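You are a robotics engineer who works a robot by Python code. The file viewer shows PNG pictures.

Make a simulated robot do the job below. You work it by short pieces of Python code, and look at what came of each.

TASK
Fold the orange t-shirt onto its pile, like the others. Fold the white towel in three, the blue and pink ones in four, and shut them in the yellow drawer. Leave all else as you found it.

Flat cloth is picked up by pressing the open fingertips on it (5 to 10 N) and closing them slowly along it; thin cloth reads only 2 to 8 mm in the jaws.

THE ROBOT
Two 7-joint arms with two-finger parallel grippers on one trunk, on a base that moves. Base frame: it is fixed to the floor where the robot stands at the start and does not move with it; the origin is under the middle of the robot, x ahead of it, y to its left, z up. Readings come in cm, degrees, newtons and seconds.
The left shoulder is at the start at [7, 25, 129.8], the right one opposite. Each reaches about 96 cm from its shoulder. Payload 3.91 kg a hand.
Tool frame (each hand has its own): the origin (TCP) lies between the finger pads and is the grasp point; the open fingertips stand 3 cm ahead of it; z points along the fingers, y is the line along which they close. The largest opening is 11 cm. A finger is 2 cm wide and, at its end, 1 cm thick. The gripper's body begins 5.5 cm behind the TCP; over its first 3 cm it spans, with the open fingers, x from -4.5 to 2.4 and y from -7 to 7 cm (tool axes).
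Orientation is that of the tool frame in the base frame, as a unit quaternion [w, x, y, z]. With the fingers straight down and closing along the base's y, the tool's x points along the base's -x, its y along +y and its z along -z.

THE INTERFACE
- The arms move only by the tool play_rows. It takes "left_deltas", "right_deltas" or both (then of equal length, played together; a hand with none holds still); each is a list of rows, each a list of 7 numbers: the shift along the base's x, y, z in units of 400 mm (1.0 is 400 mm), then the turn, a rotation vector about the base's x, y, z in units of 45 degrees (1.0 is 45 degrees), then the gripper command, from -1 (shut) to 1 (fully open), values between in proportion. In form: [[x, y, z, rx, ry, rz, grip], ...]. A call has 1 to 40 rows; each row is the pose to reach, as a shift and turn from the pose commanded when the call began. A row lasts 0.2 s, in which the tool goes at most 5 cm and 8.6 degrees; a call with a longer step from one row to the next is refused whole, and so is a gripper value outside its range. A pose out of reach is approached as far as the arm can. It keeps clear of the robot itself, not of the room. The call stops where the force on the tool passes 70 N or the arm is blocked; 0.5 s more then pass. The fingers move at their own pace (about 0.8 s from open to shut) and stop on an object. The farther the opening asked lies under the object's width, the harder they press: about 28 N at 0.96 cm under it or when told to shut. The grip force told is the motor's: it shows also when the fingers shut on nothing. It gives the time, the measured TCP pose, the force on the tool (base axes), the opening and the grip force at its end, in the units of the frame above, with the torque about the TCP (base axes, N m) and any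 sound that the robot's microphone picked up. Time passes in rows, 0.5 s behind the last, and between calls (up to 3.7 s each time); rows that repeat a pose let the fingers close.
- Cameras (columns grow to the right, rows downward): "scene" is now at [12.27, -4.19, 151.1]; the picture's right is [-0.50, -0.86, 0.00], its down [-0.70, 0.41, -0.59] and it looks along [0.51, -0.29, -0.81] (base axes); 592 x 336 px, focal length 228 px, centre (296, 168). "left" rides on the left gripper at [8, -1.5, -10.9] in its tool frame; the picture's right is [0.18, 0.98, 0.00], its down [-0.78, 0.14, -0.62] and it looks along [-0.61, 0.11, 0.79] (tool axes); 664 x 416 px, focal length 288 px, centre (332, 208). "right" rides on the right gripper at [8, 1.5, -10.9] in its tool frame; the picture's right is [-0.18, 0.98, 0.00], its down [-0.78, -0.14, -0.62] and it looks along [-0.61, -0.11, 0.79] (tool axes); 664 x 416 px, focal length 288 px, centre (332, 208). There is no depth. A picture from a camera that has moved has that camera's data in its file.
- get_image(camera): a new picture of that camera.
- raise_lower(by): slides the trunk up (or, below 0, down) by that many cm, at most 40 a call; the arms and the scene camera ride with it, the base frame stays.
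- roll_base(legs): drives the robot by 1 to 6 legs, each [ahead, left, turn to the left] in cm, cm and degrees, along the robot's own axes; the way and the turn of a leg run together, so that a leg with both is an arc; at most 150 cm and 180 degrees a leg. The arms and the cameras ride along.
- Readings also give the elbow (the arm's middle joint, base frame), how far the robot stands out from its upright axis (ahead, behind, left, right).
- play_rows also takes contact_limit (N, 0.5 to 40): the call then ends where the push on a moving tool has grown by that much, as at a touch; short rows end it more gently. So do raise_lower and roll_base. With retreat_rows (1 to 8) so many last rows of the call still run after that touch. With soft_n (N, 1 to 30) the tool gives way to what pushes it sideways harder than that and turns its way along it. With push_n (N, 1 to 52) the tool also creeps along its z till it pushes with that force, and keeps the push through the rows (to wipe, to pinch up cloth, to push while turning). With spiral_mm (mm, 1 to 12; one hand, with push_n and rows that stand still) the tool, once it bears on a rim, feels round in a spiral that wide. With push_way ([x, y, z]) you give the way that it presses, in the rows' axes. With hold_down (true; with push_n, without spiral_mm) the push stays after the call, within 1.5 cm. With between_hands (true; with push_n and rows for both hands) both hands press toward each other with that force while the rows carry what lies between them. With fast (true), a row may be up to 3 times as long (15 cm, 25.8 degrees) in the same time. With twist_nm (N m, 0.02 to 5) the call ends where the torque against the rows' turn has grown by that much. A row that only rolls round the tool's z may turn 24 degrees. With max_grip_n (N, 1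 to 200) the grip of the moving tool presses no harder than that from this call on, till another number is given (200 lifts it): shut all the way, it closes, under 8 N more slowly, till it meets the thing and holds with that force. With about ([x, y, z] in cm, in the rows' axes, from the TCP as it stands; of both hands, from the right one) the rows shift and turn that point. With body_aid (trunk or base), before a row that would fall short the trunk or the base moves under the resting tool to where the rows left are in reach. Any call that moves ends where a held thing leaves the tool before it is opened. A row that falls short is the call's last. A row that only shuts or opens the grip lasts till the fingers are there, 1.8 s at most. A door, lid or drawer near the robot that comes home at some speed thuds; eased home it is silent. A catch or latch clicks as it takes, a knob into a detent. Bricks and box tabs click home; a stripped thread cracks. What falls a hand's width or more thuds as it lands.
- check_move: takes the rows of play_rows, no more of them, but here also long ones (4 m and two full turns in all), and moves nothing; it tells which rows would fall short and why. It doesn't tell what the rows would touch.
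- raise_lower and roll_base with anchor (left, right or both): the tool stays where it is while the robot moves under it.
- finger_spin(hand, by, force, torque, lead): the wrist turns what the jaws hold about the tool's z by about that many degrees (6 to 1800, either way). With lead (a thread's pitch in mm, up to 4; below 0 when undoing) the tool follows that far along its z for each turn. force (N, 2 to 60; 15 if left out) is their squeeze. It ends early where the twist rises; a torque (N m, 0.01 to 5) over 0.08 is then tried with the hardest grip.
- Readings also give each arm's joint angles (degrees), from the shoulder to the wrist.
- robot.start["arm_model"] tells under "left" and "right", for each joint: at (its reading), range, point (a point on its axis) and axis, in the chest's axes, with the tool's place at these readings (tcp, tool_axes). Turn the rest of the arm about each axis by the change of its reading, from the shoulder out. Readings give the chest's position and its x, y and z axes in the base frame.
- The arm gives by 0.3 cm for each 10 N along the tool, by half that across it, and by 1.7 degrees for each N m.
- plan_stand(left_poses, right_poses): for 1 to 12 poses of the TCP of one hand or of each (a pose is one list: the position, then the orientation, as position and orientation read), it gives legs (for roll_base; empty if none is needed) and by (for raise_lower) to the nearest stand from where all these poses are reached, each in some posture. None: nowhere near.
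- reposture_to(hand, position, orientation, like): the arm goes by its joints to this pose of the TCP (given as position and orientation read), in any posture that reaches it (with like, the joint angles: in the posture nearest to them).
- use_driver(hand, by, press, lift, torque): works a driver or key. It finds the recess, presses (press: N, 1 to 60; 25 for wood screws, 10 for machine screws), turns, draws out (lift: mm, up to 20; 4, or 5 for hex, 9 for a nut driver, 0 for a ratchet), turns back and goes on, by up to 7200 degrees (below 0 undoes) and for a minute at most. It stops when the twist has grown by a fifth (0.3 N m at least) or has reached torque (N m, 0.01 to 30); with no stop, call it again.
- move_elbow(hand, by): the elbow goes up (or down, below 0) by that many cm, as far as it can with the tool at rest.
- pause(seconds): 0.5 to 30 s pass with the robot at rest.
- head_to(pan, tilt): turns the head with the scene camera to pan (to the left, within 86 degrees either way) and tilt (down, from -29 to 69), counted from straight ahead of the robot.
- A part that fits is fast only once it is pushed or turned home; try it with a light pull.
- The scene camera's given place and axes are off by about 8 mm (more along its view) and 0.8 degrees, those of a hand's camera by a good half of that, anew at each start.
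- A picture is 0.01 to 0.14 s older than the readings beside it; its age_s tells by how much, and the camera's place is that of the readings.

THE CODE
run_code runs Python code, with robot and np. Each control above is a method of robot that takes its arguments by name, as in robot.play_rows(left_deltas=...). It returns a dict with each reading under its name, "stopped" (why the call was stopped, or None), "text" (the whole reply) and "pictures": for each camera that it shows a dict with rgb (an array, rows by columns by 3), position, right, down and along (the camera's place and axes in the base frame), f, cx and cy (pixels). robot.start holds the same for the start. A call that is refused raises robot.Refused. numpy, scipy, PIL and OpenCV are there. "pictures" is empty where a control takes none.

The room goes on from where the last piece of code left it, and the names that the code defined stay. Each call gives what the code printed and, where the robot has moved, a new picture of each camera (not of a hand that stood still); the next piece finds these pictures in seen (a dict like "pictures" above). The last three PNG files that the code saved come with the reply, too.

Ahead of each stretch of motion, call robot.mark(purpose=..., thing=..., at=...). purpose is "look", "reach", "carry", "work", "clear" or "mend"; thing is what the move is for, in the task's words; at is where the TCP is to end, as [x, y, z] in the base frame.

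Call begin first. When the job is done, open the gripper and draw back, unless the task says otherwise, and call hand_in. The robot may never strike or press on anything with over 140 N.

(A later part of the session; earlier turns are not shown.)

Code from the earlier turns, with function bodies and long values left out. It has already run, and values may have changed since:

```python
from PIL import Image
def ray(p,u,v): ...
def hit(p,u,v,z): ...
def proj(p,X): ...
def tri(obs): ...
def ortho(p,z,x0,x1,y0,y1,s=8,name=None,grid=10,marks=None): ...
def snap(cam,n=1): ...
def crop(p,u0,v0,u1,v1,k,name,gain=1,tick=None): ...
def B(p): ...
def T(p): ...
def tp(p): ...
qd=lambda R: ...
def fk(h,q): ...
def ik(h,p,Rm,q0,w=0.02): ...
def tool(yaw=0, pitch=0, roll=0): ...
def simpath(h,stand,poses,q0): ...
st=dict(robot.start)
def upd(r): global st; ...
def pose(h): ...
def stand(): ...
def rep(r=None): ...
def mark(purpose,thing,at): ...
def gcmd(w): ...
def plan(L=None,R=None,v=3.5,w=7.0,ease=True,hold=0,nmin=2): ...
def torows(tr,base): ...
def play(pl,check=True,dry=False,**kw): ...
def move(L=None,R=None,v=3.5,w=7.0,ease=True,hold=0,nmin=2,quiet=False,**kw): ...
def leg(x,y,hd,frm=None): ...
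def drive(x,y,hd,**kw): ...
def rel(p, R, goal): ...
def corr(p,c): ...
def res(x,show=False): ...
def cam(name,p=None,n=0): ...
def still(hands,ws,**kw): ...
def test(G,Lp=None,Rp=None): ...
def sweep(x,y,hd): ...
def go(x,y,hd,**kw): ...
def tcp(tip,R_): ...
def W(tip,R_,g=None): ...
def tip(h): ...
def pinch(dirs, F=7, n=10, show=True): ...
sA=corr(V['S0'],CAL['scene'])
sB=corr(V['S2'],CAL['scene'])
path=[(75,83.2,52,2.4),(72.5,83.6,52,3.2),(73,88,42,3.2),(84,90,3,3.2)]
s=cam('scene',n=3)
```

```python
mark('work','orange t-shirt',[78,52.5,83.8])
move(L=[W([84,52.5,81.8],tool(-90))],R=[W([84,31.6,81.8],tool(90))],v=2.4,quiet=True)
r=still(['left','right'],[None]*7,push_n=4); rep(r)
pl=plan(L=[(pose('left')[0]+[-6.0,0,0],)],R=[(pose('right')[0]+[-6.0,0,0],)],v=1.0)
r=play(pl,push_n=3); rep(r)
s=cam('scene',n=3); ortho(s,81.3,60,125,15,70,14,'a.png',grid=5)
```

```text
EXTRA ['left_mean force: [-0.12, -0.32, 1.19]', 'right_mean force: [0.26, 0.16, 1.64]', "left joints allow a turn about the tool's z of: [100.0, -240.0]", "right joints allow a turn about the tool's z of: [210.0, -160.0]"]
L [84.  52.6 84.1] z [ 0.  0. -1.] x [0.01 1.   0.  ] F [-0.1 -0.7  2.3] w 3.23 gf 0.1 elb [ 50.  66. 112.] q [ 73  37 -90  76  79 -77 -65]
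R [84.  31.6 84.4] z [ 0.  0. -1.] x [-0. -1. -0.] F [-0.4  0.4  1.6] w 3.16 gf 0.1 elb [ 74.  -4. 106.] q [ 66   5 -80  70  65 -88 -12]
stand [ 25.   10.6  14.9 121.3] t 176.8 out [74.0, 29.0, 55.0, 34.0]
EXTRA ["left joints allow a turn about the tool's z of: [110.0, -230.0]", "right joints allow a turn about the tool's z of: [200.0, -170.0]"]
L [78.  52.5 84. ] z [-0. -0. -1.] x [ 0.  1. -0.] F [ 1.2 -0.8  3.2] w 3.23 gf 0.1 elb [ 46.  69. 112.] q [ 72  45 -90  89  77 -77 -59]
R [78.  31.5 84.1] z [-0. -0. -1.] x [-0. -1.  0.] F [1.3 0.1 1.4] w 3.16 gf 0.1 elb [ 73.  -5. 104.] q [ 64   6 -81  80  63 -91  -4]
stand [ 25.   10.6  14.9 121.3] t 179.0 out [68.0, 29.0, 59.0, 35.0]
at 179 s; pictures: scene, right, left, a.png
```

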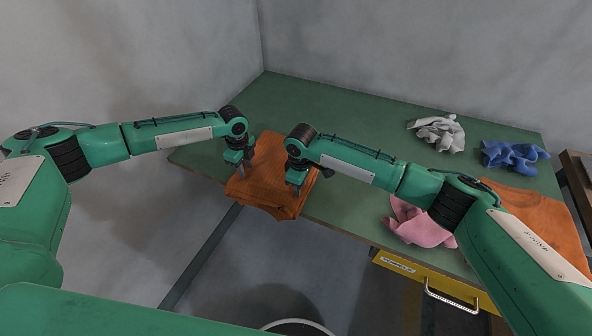

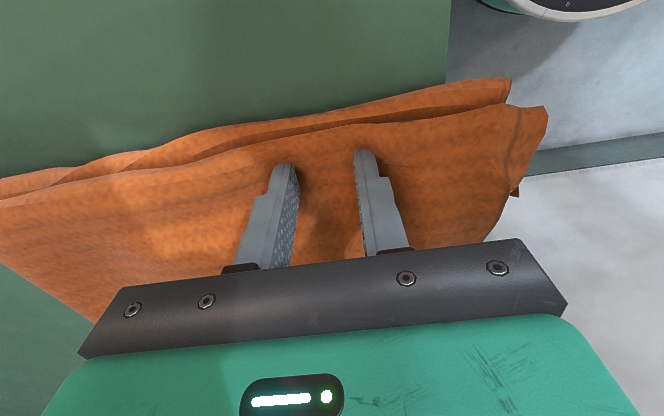

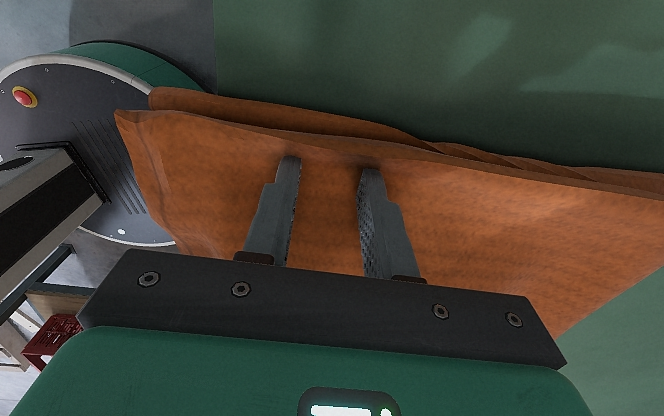

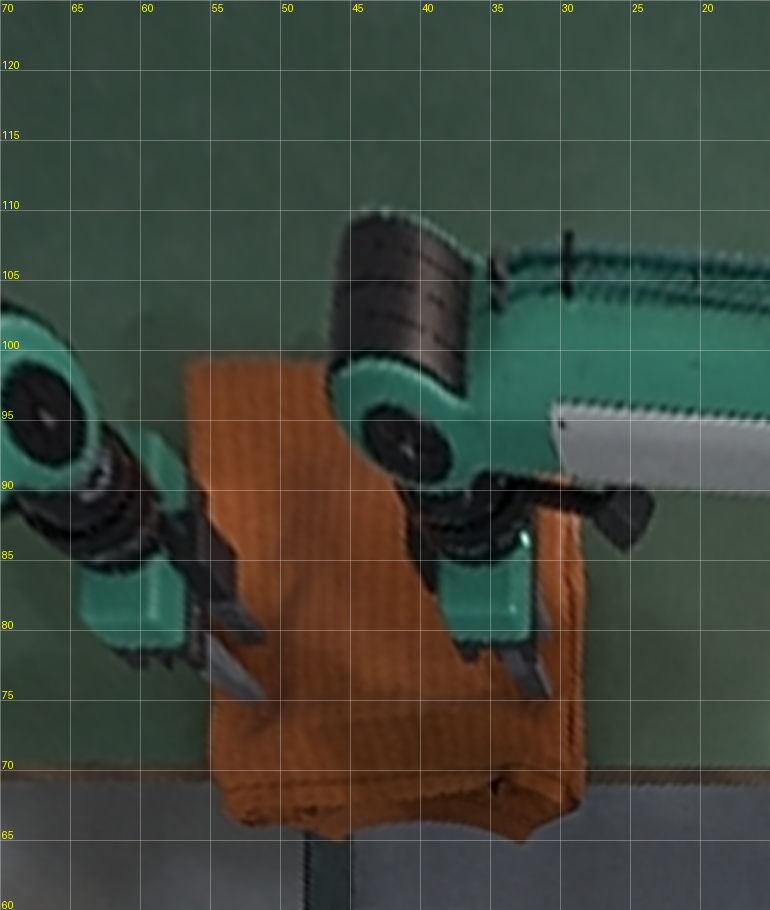

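```python
mark('reach','orange t-shirt',[60,52.7,81.2])
path=[(77,85.5,5,4),(67,88,35,7),(61.5,84,65,8),(63,80.8,80,8)]
move(L=[W([x,52.7,z],tool(-90,p),g) for x,z,p,g in path],R=[W([x,31.2,z],tool(90,p),g) for x,z,p,g in path],v=3,w=7.5)
```

```text
CHECK 14 rows: right hand would fall short: row 11, 12, 13, 14 (row 11: joint 2, 6 at its end (1 is at the shoulder); short by 0.4 cm and 2.0 degrees; another posture of the arm reaches the last pose; with body_aid the robot looks for a place from which the rows are in reach)
Traceback (most recent call last):
  File "code51", line 4, in <module>
    move(L=[W([x,52.7,z],tool(-90,p),g) for x,z,p,g in path],R=[W([x,31.2,z],tool(90,p),g) for x,z,p,g in path],v=3,w=7.5)
    ~~~~^^^^^^^^^^^^^^^^^^^^^^^^^^^^^^^^^^^^^^^^^^^^^^^^^^^^^^^^^^^^^^^^^^^^^^^^^^^^^^^^^^^^^^^^^^^^^^^^^^^^^^^^^^^^^^^^^^
  File "code8", line 68, in move
    r=play(plan(L,R,v,w,ease,hold,nmin),**kw)
  File "code8", line 60, in play
    raise RuntimeError('not in reach')
RuntimeError: not in reach
at 179 s; pictures: scene
```

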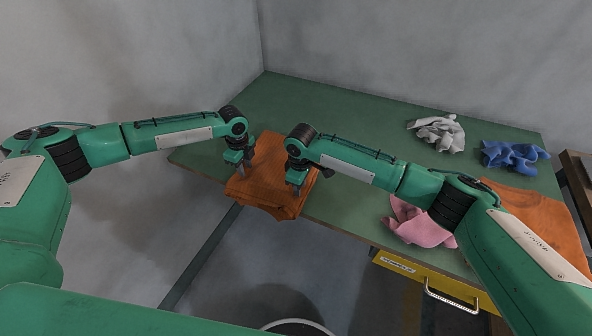

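```python
path=[(77,85.5,5,4,3),(67,88,35,7,15),(61.5,84,62,8,26),(63,80.8,76,8,30)]
move(L=[W([x,52.7,z],tool(-90,p),g) for x,z,p,g,k in path],R=[W([x,31.2-(3 if x<64 else 0),z],tool(90,p,k),g) for x,z,p,g,k in path],v=3,w=7.5)
```

```text
EXTRA ["left joints allow a turn about the tool's z of: [210.0, -140.0]", "right joints allow a turn about the tool's z of: [200.0, -230.0]"]
L [60.1 52.7 81.4] z [ 0.97  0.   -0.24] x [-0.  1. -0.] F [-1.8 -1.2  0.2] w 8.06 gf 0.0 elb [ 23.  74. 109.] q [ 31  72 -92 120 -65 -51  36]
R [60.4 26.7 81.4] z [ 0.84  0.5  -0.21] x [ 0.49 -0.87 -0.12] F [-0.1 -1.4  0.2] w 8.06 gf 0.0 elb [70. -6. 98.] q [  56    6 -127  111  -31 -104   29]
stand [ 25.   10.6  14.9 121.3] t 182.7 out [49.0, 29.0, 70.0, 35.0]
at 183 s; pictures: scene, right, left
```

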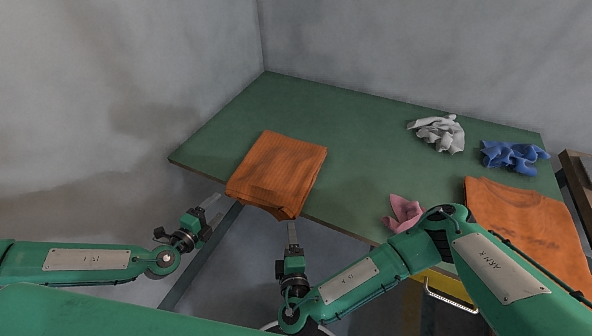

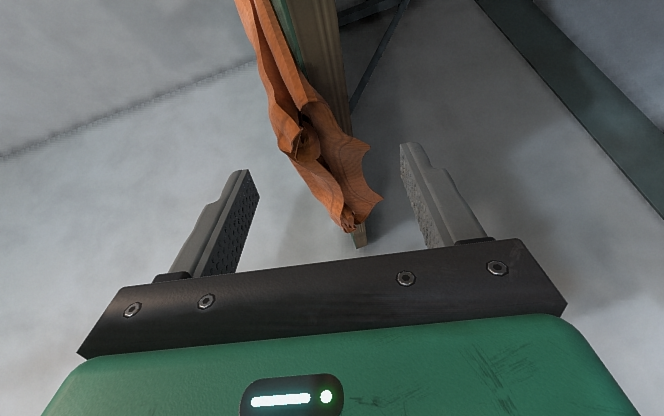

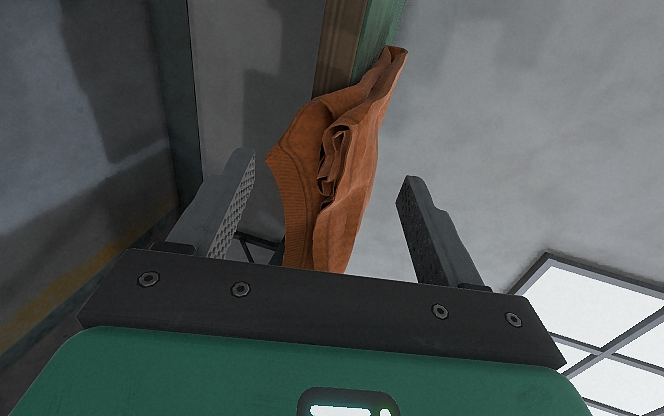

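```python
l_=cam('left',n=2); r_=cam('right',n=2); s=cam('scene',n=4)
print('collar L',tri([(l_,266,160),(r_,382,198)]))
crop(l_,240,30,440,280,4,'a.png',1.5); crop(r_,220,0,420,260,4,'b.png',1.5); crop(s,210,160,330,235,9,'c.png',1.5,10)
```

```text
collar L (array([68.58750499, 49.40878541, 74.77592199]), [array([1.8, 0.1]), array([ 1.1, -0. ])])
at 183 s; pictures: a.png, b.png, c.png
```

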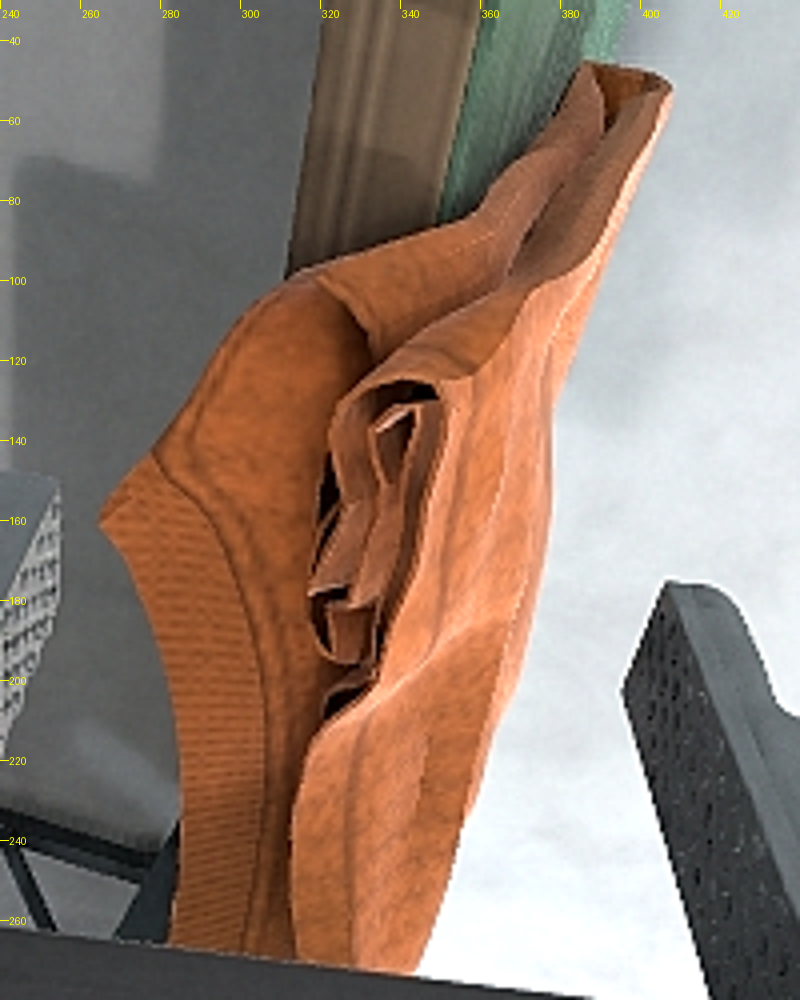

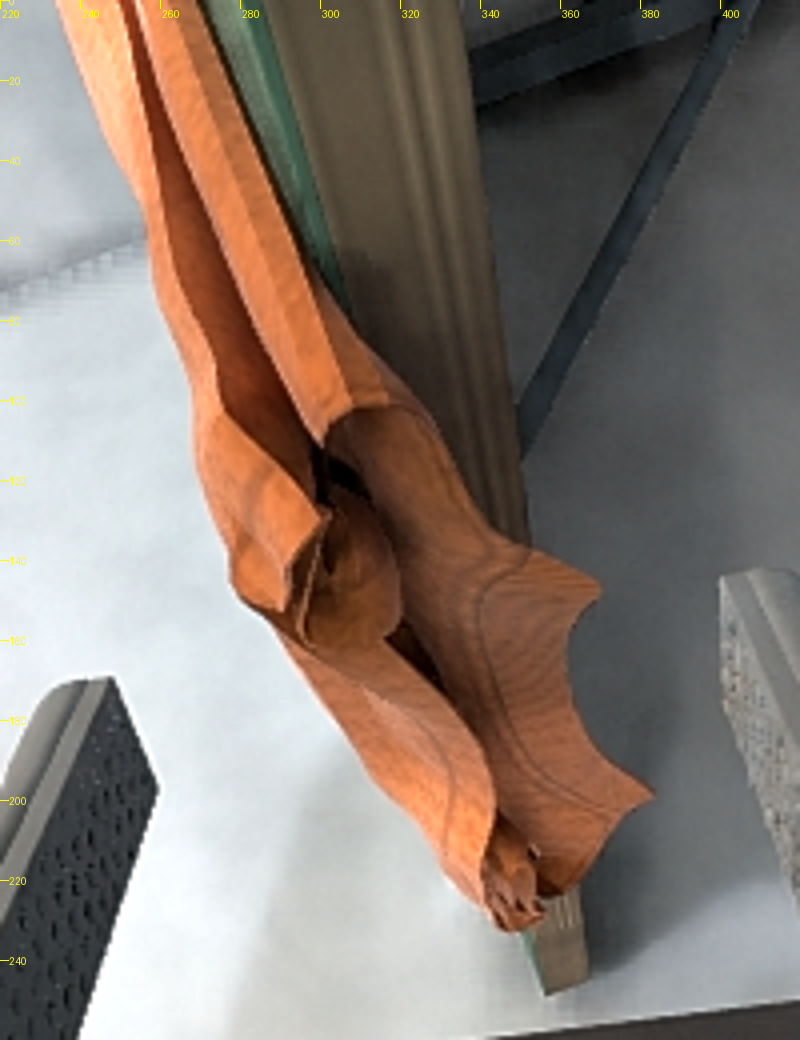

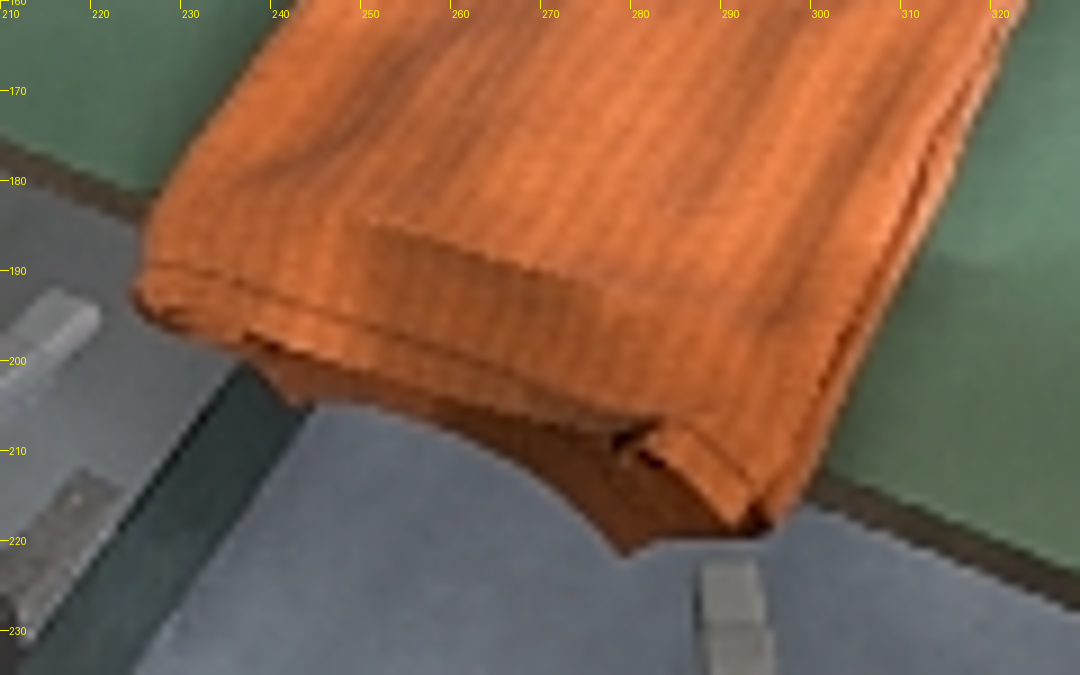

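```python
mark('reach','orange t-shirt',[67.8,53,80.6])
Ra=tool(-90,85); Rb=tool(90,84,30)
move(L=[W([65,53,79.3],Ra,11),W([70.8,53,79.0],Ra,11)],R=[W([65,28.8,79.3],Rb,11),W([70.1,31.6,79.0],Rb,11)],v=1.8,quiet=True)
A_=cam('left',n=1); B_=cam('right',n=1)
Image.fromarray(np.hstack([A_['rgb'],B_['rgb']])).save('a.png')
mark('work','orange t-shirt',[67.8,53,80.6])
move(L=[W([70.8,53,80.5],Ra,5),W([70.8,53,80.5],Ra,0)],R=[W([70.1,31.6,80.5],Rb,5),W([70.1,31.6,80.5],Rb,0)],nmin=8,ease=False,hold=2)
```

```text
EXTRA ['left_mean force: [-1.87, -0.82, 0.36]', 'right_mean force: [-0.13, -0.81, 0.91]', "left joints allow a turn about the tool's z of: [220.0, -130.0]", "right joints allow a turn about the tool's z of: [180.0, -220.0]"]
L [67.8 53.  80.7] z [ 1.   -0.   -0.08] x [ 0.  1. -0.] F [-1.7 -1.1  0.5] w 0.88 gf 16.1 elb [ 27.  73. 105.] q [ 33  64 -88 108 -72 -51  42]
R [67.5 30.1 80.8] z [ 0.86  0.5  -0.08] x [ 0.5  -0.87 -0.05] F [ 0.2 -0.8  1. ] w 0.65 gf 9.8 elb [69. -9. 96.] q [  51   10 -116  101  -41  -91   22]
stand [ 25.   10.6  14.9 121.3] t 193.0 out [56.0, 29.0, 67.0, 37.0]
at 193 s; pictures: scene, right, left, a.png
```

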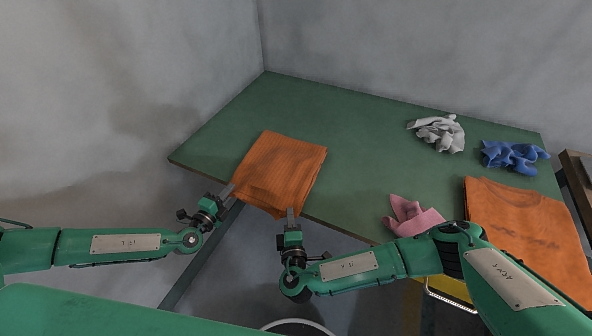

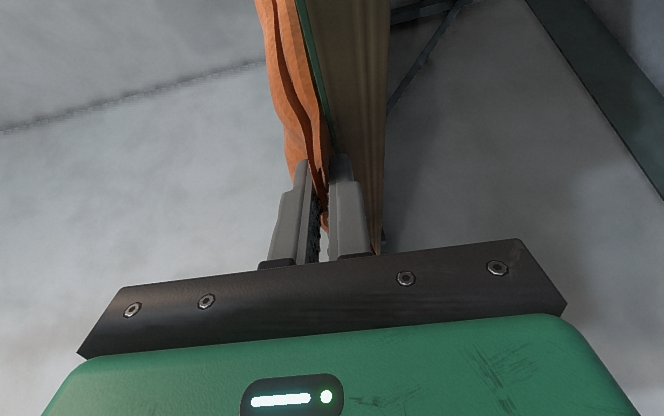

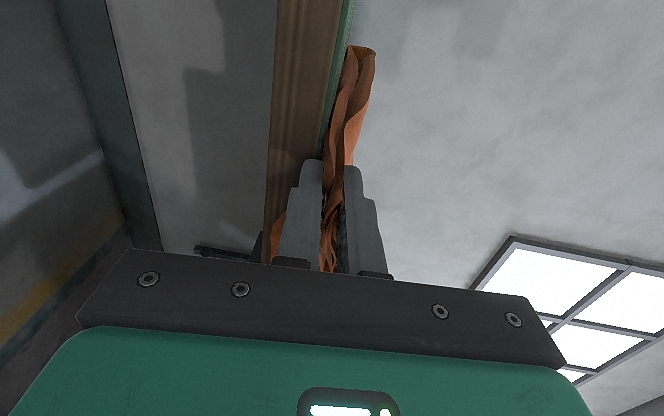

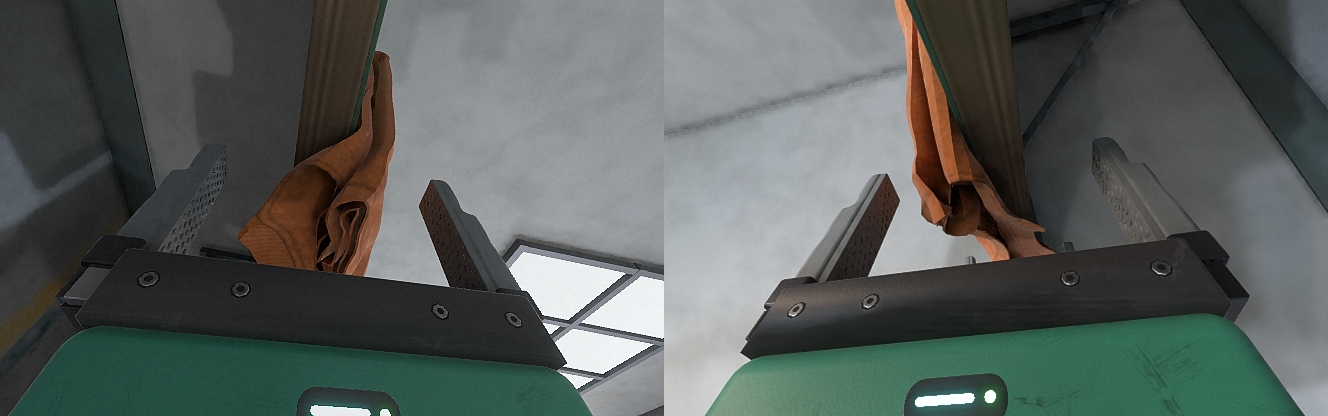

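```python
G=(24,-12,-5)
TL=tool(-90,28); TR=tool(90,28,30)
a=rel([69,-20.3,119],TL,G); b=rel([68.6,-41.7,119],TR,G); print(a[0],b[0])
mark('carry','orange t-shirt',tcp(a[0],a[1]))
move(L=[W([71,53,86],tool(-90,80)),W([75,51,100],tool(-90,58)),W([76,45,114],tool(-90,38)),W(*a)],
     R=[W([70.3,31.6,86],tool(90,79,30)),W([74.5,29.6,100],tool(90,58,30)),W([76.5,23.6,114],tool(90,38,30)),W(*b)],v=2.8)
```

```text
[ 70.12756764  18.09641665 119.        ] [ 77.03557477  -2.16190108 119.        ]
EXTRA ["left joints allow a turn about the tool's z of: [180.0, -150.0]", "right joints allow a turn about the tool's z of: [220.0, -130.0]"]
L [ 68.9  17.5 121.7] z [ 0.44  0.16 -0.88] x [-0.34  0.94  0.  ] F [-1.2 -1.7 -0.3] w 0.85 gf 15.2 elb [ 58.  51. 139.] q [116  12 -85 116  91 -98  18]
R [ 76.5  -4.1 121.1] z [ 0.21  0.61 -0.77] x [ 0.51 -0.74 -0.44] F [ 0.5 -0.4 -0.4] w 0.51 gf 27.8 elb [ 60. -45. 117.] q [ 65  71 -34 128 104 -80 -46]
stand [ 25.   10.6  14.9 121.2] t 199.3 out [51.0, 29.0, 38.0, 71.0]
at 199 s; pictures: scene, right, left
```

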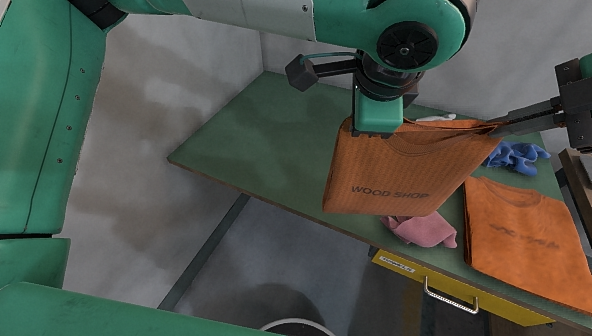

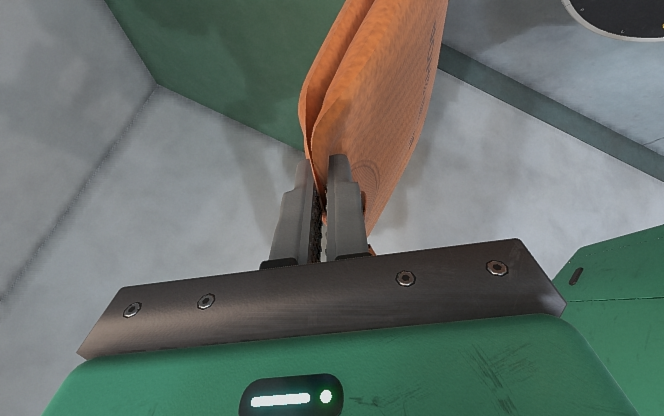

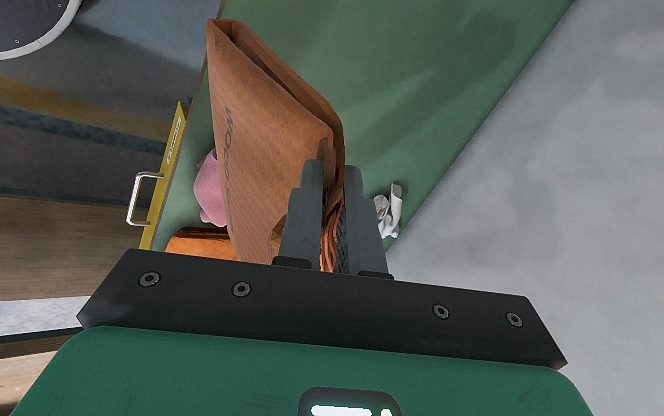

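```python
mark('carry','orange t-shirt',[67.6,-20.3,121.7])
go(*G)
upd(robot.head_to(pan=-12,tilt=52))
s=cam('scene',n=3); l_=cam('left',n=2); r_=cam('right',n=2)
ortho(l_,82.5,62,114,-55,-5,12,'a.png',grid=5); ortho(r_,82.5,62,114,-55,-5,12,'b.png',grid=5)
```

```text
sweep [base,Lelb,Lhand,Relb,Rhand] ymax [ 11.  51.  17. -45.  -4.] ymin [-12.  15. -20. -76. -43.] xmax [26. 69. 70. 60. 76.]
L [ 67.7 -20.4 121.7] z [ 0.47  0.01 -0.88] x [-0.01  1.    0.  ] F [-1.6 -0.9 -0.4] w 0.85 gf 14.9 elb [ 69.  15. 139.] q [116  12 -85 116  91 -98  18]
R [ 67.6 -43.2 121.2] z [ 0.4   0.5  -0.77] x [ 0.23 -0.87 -0.44] F [ 0.5  0.1 -0.4] w 0.51 gf 28.2 elb [ 39. -76. 117.] q [ 65  71 -34 128 104 -81 -46]
stand [ 23.5 -12.6  -5.2 121.2] t 201.8 out [51.0, 29.0, 38.0, 71.0]
at 203 s; pictures: scene, right, left, a.png, b.png
```

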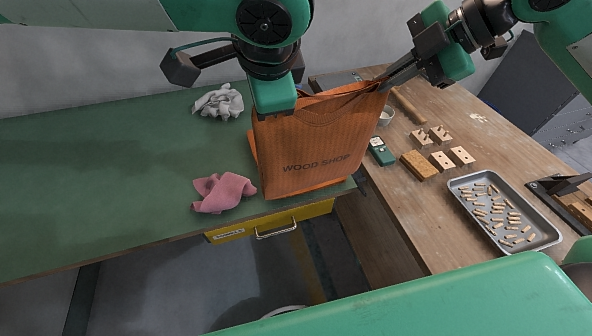

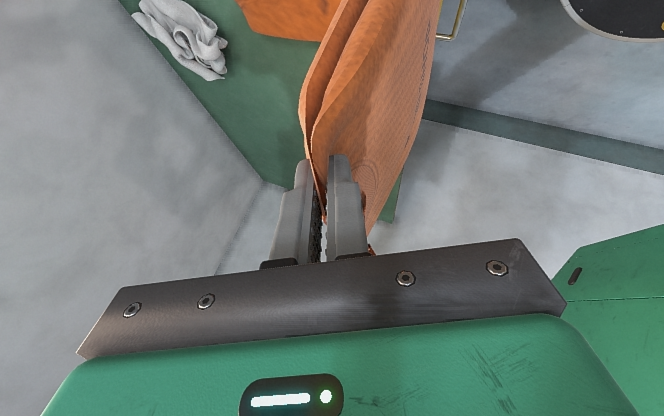

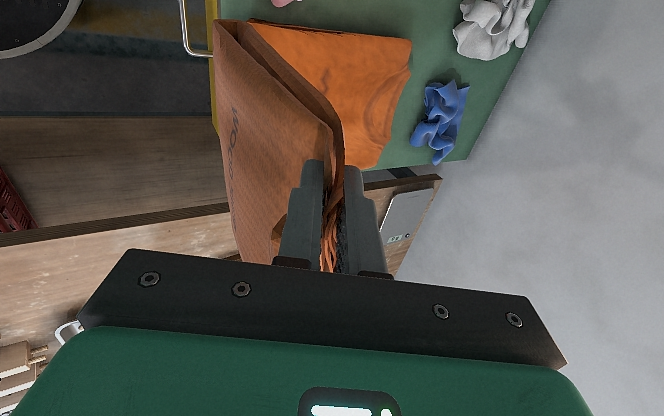

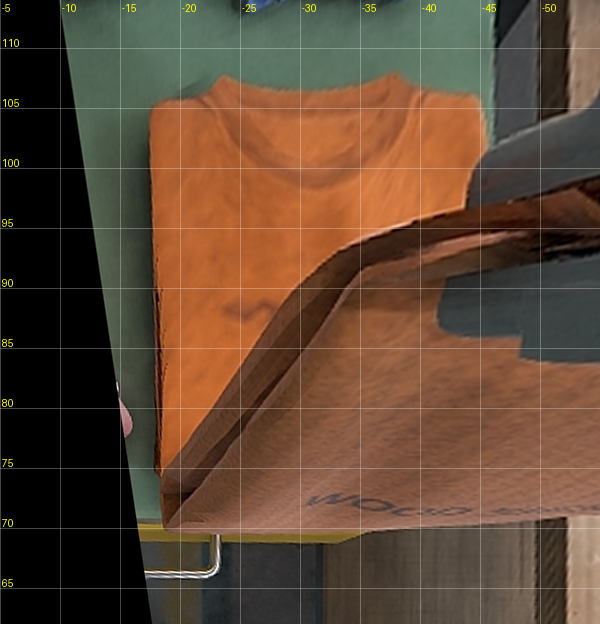

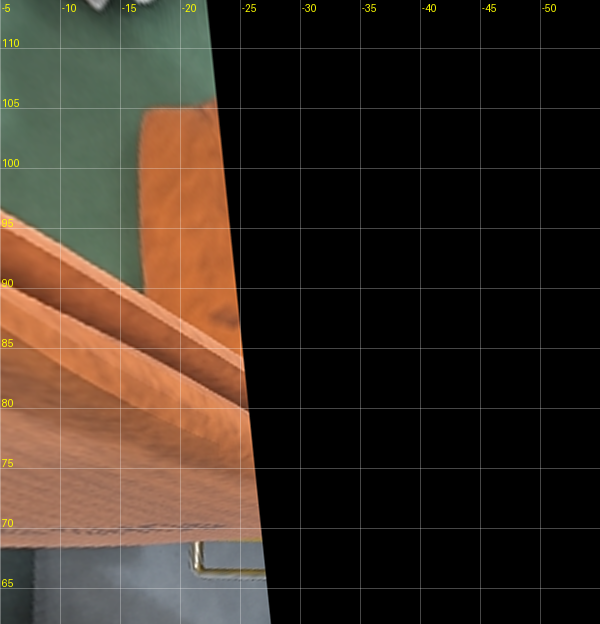

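```python
print('packet BL',tri([(l_,214,20),(s,264.5,199)]))
print('pile FL corner',tri([(l_,411,41),(r_,251,30),(sA,260,97.5)]))
print('pile collarL',tri([(l_,411.5,73),(sA,270,94)]),'collarR',tri([(l_,391,139),(sA,297.3,87.3)]))
print(hit(s,356,175,90),hit(s,264.5,199,90))
crop(s,230,70,400,215,7,'a.png',1.4,10)
```

```text
packet BL (array([ 68.2156151 , -17.27600439,  91.65863309]), [array([-0.7, -2.4]), array([ 0.7, -0.5])])
pile FL corner (array([104.75191253, -17.47279324,  82.78109061]), [array([ 0.6, -0.9]), array([0., 0.]), array([0.4, 0.1])])
pile collarL (array([111.20806938, -23.86952599,  78.82340672]), [array([ 0.3, -0.7]), array([ 0.3, -0. ])]) collarR (array([109.31854166, -38.21579852,  80.87276602]), [array([-0.2, -1.8]), array([ 0.6, -0.5])])
[ 69.02444502 -43.60035872  90.        ] [ 69.14266354 -17.09771523  90.        ]
at 203 s; pictures: a.png
```

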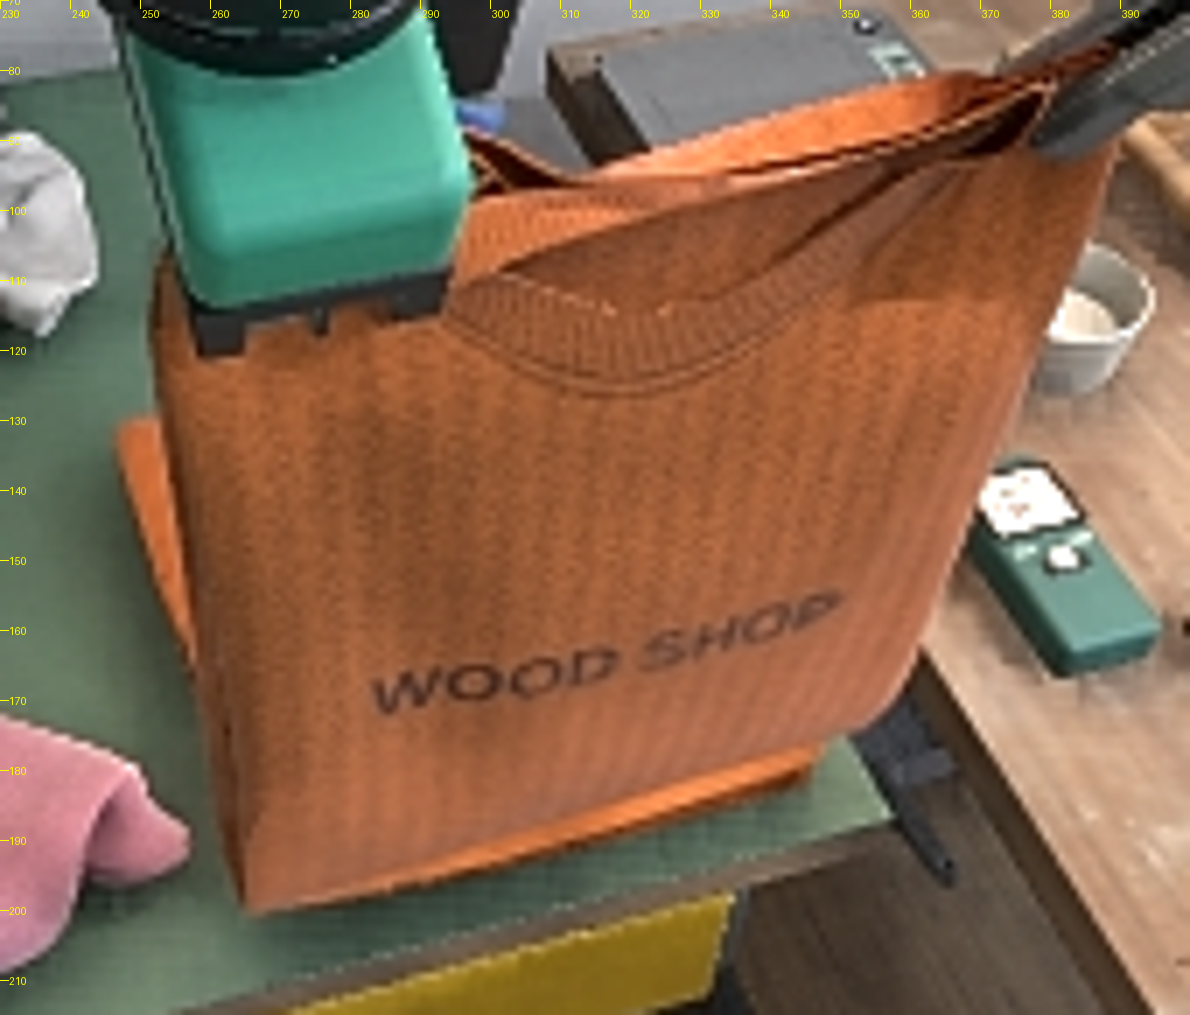

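```python
mark('carry','orange t-shirt',[92,-21,105])
path=[(73.5,115.5,22),(76.5,111.5,16),(85,108.5,5),(92.5,103,-5)]
move(L=[W([x,-20.9,z],tool(-90,p)) for x,z,p in path],R=[W([x-0.2,-42.2,z],tool(90,p,30)) for x,z,p in path],v=2.0)
A_=cam('left',n=1); B_=cam('right',n=1); C_=cam('scene',n=1)
Image.fromarray(np.hstack([A_['rgb'],B_['rgb']])).save('a.png'); Image.fromarray(C_['rgb']).resize((1184,672)).save('b.png')
```

```text
EXTRA ["left joints allow a turn about the tool's z of: [140.0, -200.0]", "right joints allow a turn about the tool's z of: [240.0, -100.0]"]
L [ 92.8 -20.6 105.9] z [-0.08 -0.   -1.  ] x [-0.  1. -0.] F [-0.1 -0.9 -0.4] w 0.85 gf 15.4 elb [ 73.  10. 124.] q [ 94   5 -90  59  97 -94 -31]
R [ 92.6 -43.6 105.6] z [-0.07  0.5  -0.86] x [-0.04 -0.87 -0.5 ] F [-0.4  0.1 -0.4] w 0.48 gf 27.3 elb [ 59. -62. 112.] q [  72   35  -54   67   96 -100  -64]
stand [ 23.5 -12.5  -5.2 121.3] t 208.1 out [79.0, 29.0, 34.0, 55.0]
at 208 s; pictures: scene, right, left, a.png, b.png
```

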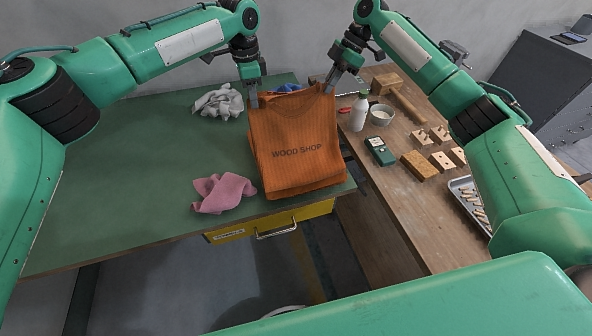

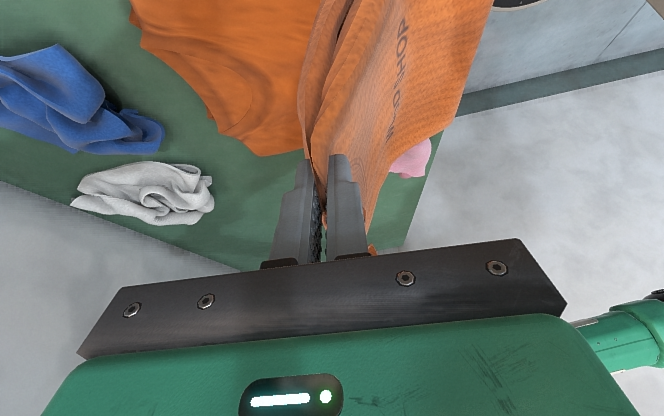

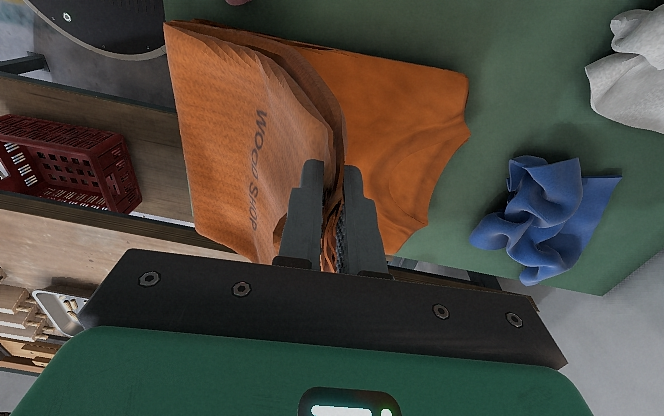

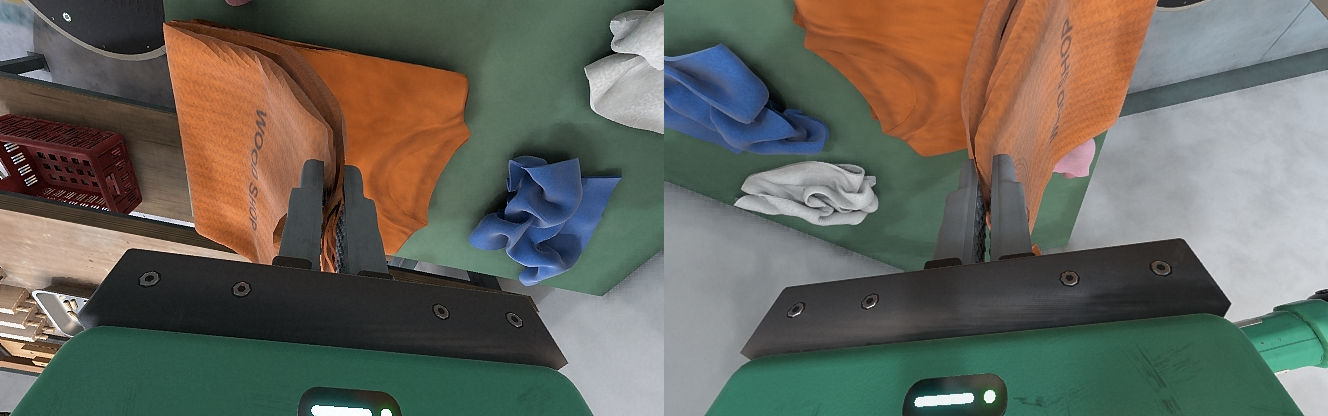

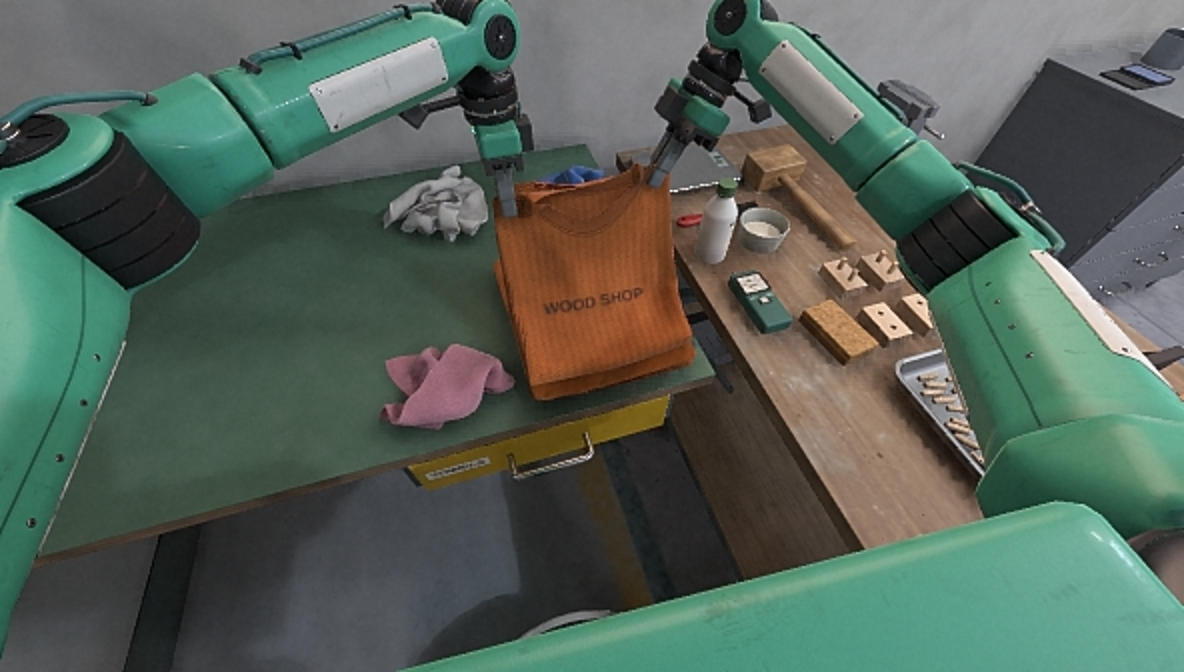

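```python
s=cam('scene',n=4); crop(s,240,75,400,210,7,'a.png',1.3,10)
print('cap',tri([(s,364.3,91.5),(sA,351.3,61.5)]))
print('bench corner',tri([(s,308,76.5),(sA,305.5,56.5),(sB,504,135.5)]))
print('packet',hit(s,266,193,84),hit(s,346,169,84),hit(A_,165,22,84),'pile',hit(s,267,198,82.5),hit(s,347,178,82.5))
```

```text
cap (array([ 93.40508328, -56.48834662,  99.03186009]), [array([-0.3,  0.1]), array([ 0.2, -0.1])])
bench corner (array([136.33724323, -52.95092463,  80.87046455]), [array([0.1, 0.3]), array([ 0. , -0.5]), array([-0.4,  0.2])])
packet [ 74.77701746 -18.07385886  84.        ] [ 75.90825078 -44.72825722  84.        ] [ 73.71012066 -18.32572549  84.        ] pile [ 73.91550182 -18.02591971  82.5       ] [ 73.45369858 -44.21514132  82.5       ]
at 208 s; pictures: a.png
```

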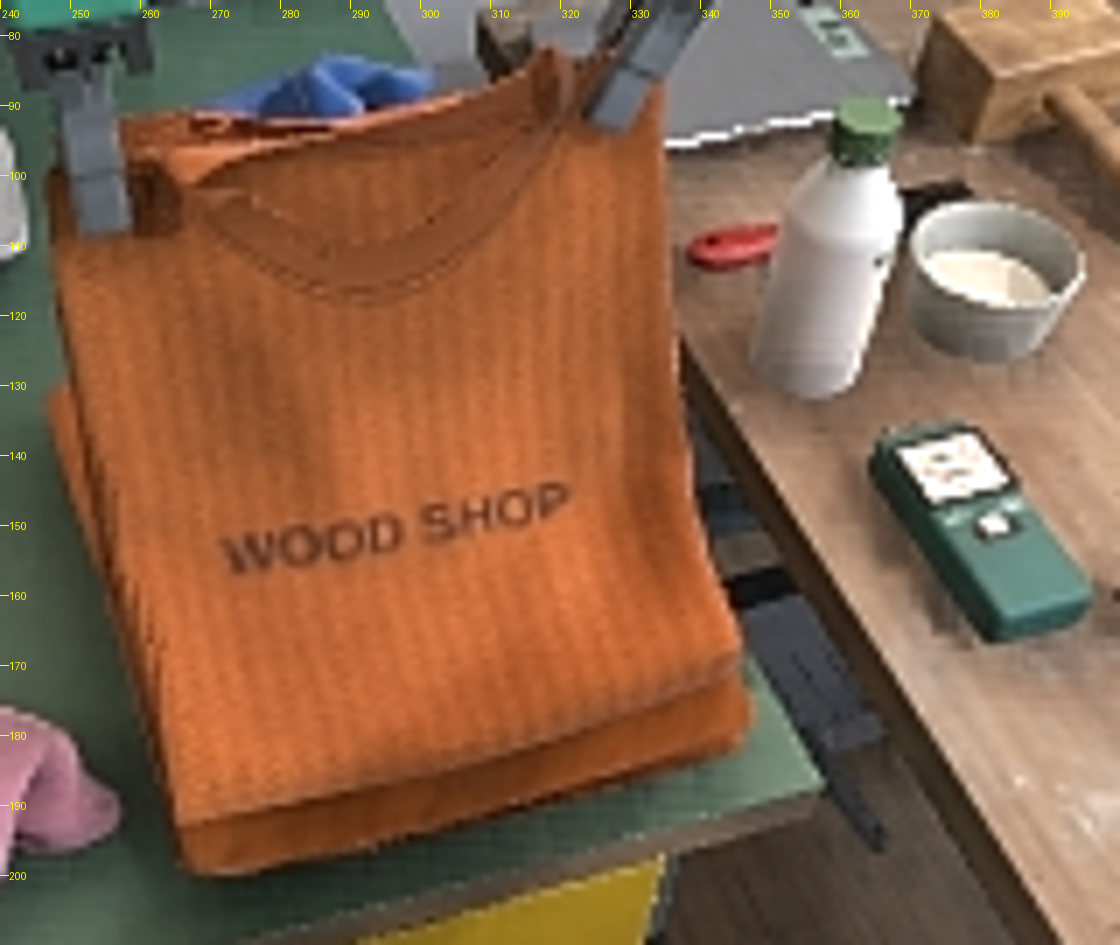

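```python
mark('carry','orange t-shirt',[103.8,-21,88.2])
upd(robot.raise_lower(by=10,anchor='both'))
drive(46.5,-10.5,-5,anchor='both')
path=[(97.3,97,-15),(100.8,91,-25),(102.3,86,-32)]
Lp=[W([x,-20.9,z],tool(-90,p)) for x,z,p in path];Rp=[W([x,-42.2,z],tool(90,p,30)) for x,z,p in path]
s_=stand()
_=simpath('right',s_,[e[:2] for e in Rp],st['right_joint angles'])
move(L=Lp,R=Rp,dry=True)
```

```text
L [ 92.8 -20.8 106. ] z [-0.08  0.   -1.  ] x [-0.  1.  0.] F [-0.1 -0.7 -0.2] w 0.85 gf 14.8 elb [ 96.  16. 129.] q [ 87  11 -96 102  90 -84   6]
R [ 92.6 -43.8 105.7] z [-0.08  0.5  -0.86] x [-0.04 -0.86 -0.5 ] F [ 0.3  0.3 -0.6] w 0.48 gf 28.2 elb [ 62. -73. 120.] q [ 45  66 -49 112 101 -81 -55]
stand [ 46.8 -10.3  -4.9 131.2] t 216.0 out [56.0, 29.0, 36.0, 69.0]
right [ 98. -44. 100.] err 0.0 [ 49.  53. -55.  92. 100. -89. -59.] elbow [ 68. -68. 116.]
right [102. -44.  93.] err 0.0 [ 51.  42. -59.  73.  99. -96. -64.] elbow [ 74. -63. 113.]
right [104. -44.  88.] err 0.0 [  52.   34.  -62.   56.   99. -100.  -70.] elbow [ 77. -59. 111.]
CHECK 9 rows: every row is in reach
at 216 s; pictures: scene
```

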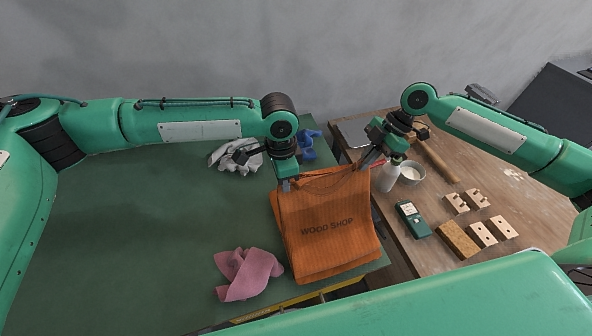

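```python
r=upd(robot.move_elbow(hand='right',by=12)); rep(r)
path=[(97.3,97,-14),(100.3,92,-21)]
move(L=[W([x,-20.9,z],tool(-90,p)) for x,z,p in path],R=[W([x,-42.2,z],tool(90,p,30)) for x,z,p in path],v=2)
def fore(h,X):
    e=T(st[h+'_elbow']); p,R_=pose(h); w=p-19*R_.apply([0,0,1]); t=np.clip((X-e)@(w-e)/((w-e)@(w-e)),0,1); return np.linalg.norm(e+t*(w-e)-X)
print('forearm axis to bottle top',fore('right',np.array([93.4,-56.5,99])))
```

```text
L [ 92.8 -20.8 106. ] z [-0.08  0.   -1.  ] x [-0.  1.  0.] F [-0.  -0.8 -0.5] w 0.85 gf 14.9 elb [ 96.  16. 129.] q [ 87  11 -96 102  90 -84   6]
R [ 92.6 -43.8 105.6] z [-0.08  0.5  -0.86] x [-0.04 -0.87 -0.5 ] F [0.1 0.  0.1] w 0.48 gf 28.0 elb [ 64. -74. 131.] q [  90   70 -104  112  114  -64  -60]
stand [ 46.8 -10.3  -4.9 131.3] t 218.1 out [57.0, 29.0, 36.0, 70.0]
EXTRA ["left joints allow a turn about the tool's z of: [150.0, -200.0]", "right joints allow a turn about the tool's z of: [260.0, -100.0]"]
L [101.4 -20.9  94.8] z [-0.36 -0.   -0.93] x [-0.  1. -0.] F [ 1.  -0.  -0.5] w 0.85 gf 14.9 elb [ 95.  13. 121.] q [ 75   6 -96  71  98 -85 -21]
R [101.2 -43.7  94.4] z [-0.31  0.5  -0.81] x [-0.18 -0.87 -0.47] F [-0.   0.2  0. ] w 0.48 gf 28.0 elb [ 76. -67. 126.] q [  81   49 -108   81  126  -71  -71]
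stand [ 46.8 -10.3  -4.9 131.1] t 220.6 out [69.0, 29.0, 34.0, 62.0]
forearm axis to bottle top 15.980677024983121
at 221 s; pictures: scene, right, left
```

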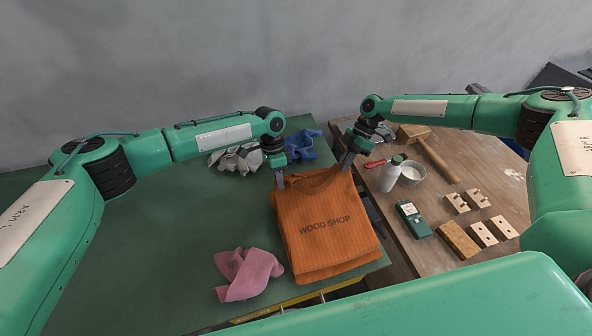

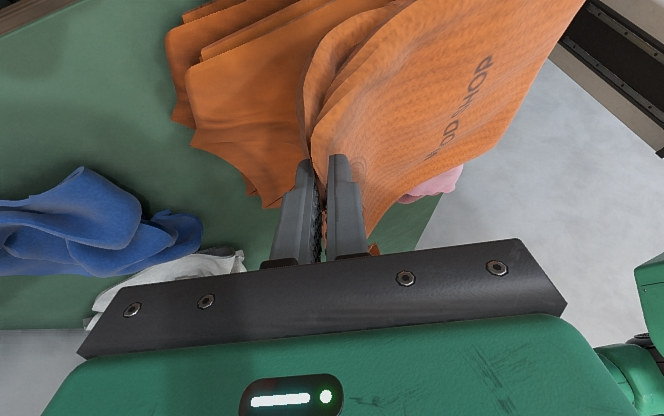

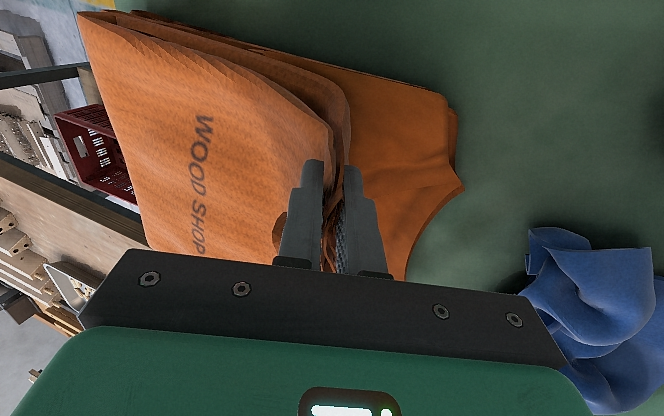

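```python
mark('carry','orange t-shirt',[103.8,-20.9,88.4])
move(L=[W([102,-20.9,86],tool(-90,-36))],R=[W([102,-42.2,86],tool(90,-36,30))],v=2,quiet=True)
mark('clear','orange t-shirt',[106,-17,100])
path=[(102.2,86.2,-36,2.6),(106.5,87.3,-33,3.2),(108,91,-22,4),(106,97,-5,4)]
move(L=[W([x,-20.9,z],tool(-90,p),g) for x,z,p,g in path],R=[W([x,-42.2,z],tool(90,p,30 if z<95 else 10),g) for x,z,p,g in path],v=2.2)
s=cam('scene',n=3); ortho(s,84.5,62,120,-55,-5,14,'a.png',grid=5)
```

```text
EXTRA ["left joints allow a turn about the tool's z of: [150.0, -190.0]", "right joints allow a turn about the tool's z of: [240.0, -110.0]"]
L [106.3 -20.9  99.9] z [-0.09  0.01 -1.  ] x [-0.    1.    0.01] F [-0.2  0.4  0.2] w 3.94 gf 0.1 elb [ 96.  13. 126.] q [ 84   7 -99  75  91 -81 -17]
R [106.2 -42.8  99.9] z [-0.09  0.18 -0.98] x [-0.02 -0.98 -0.18] F [-0.3 -0.2  0.6] w 3.98 gf 0.1 elb [ 79. -65. 133.] q [  95   45 -116   89  106  -66  -57]
stand [ 46.8 -10.3  -4.9 131.2] t 225.1 out [70.0, 29.0, 35.0, 61.0]
at 225 s; pictures: scene, right, left, a.png
```

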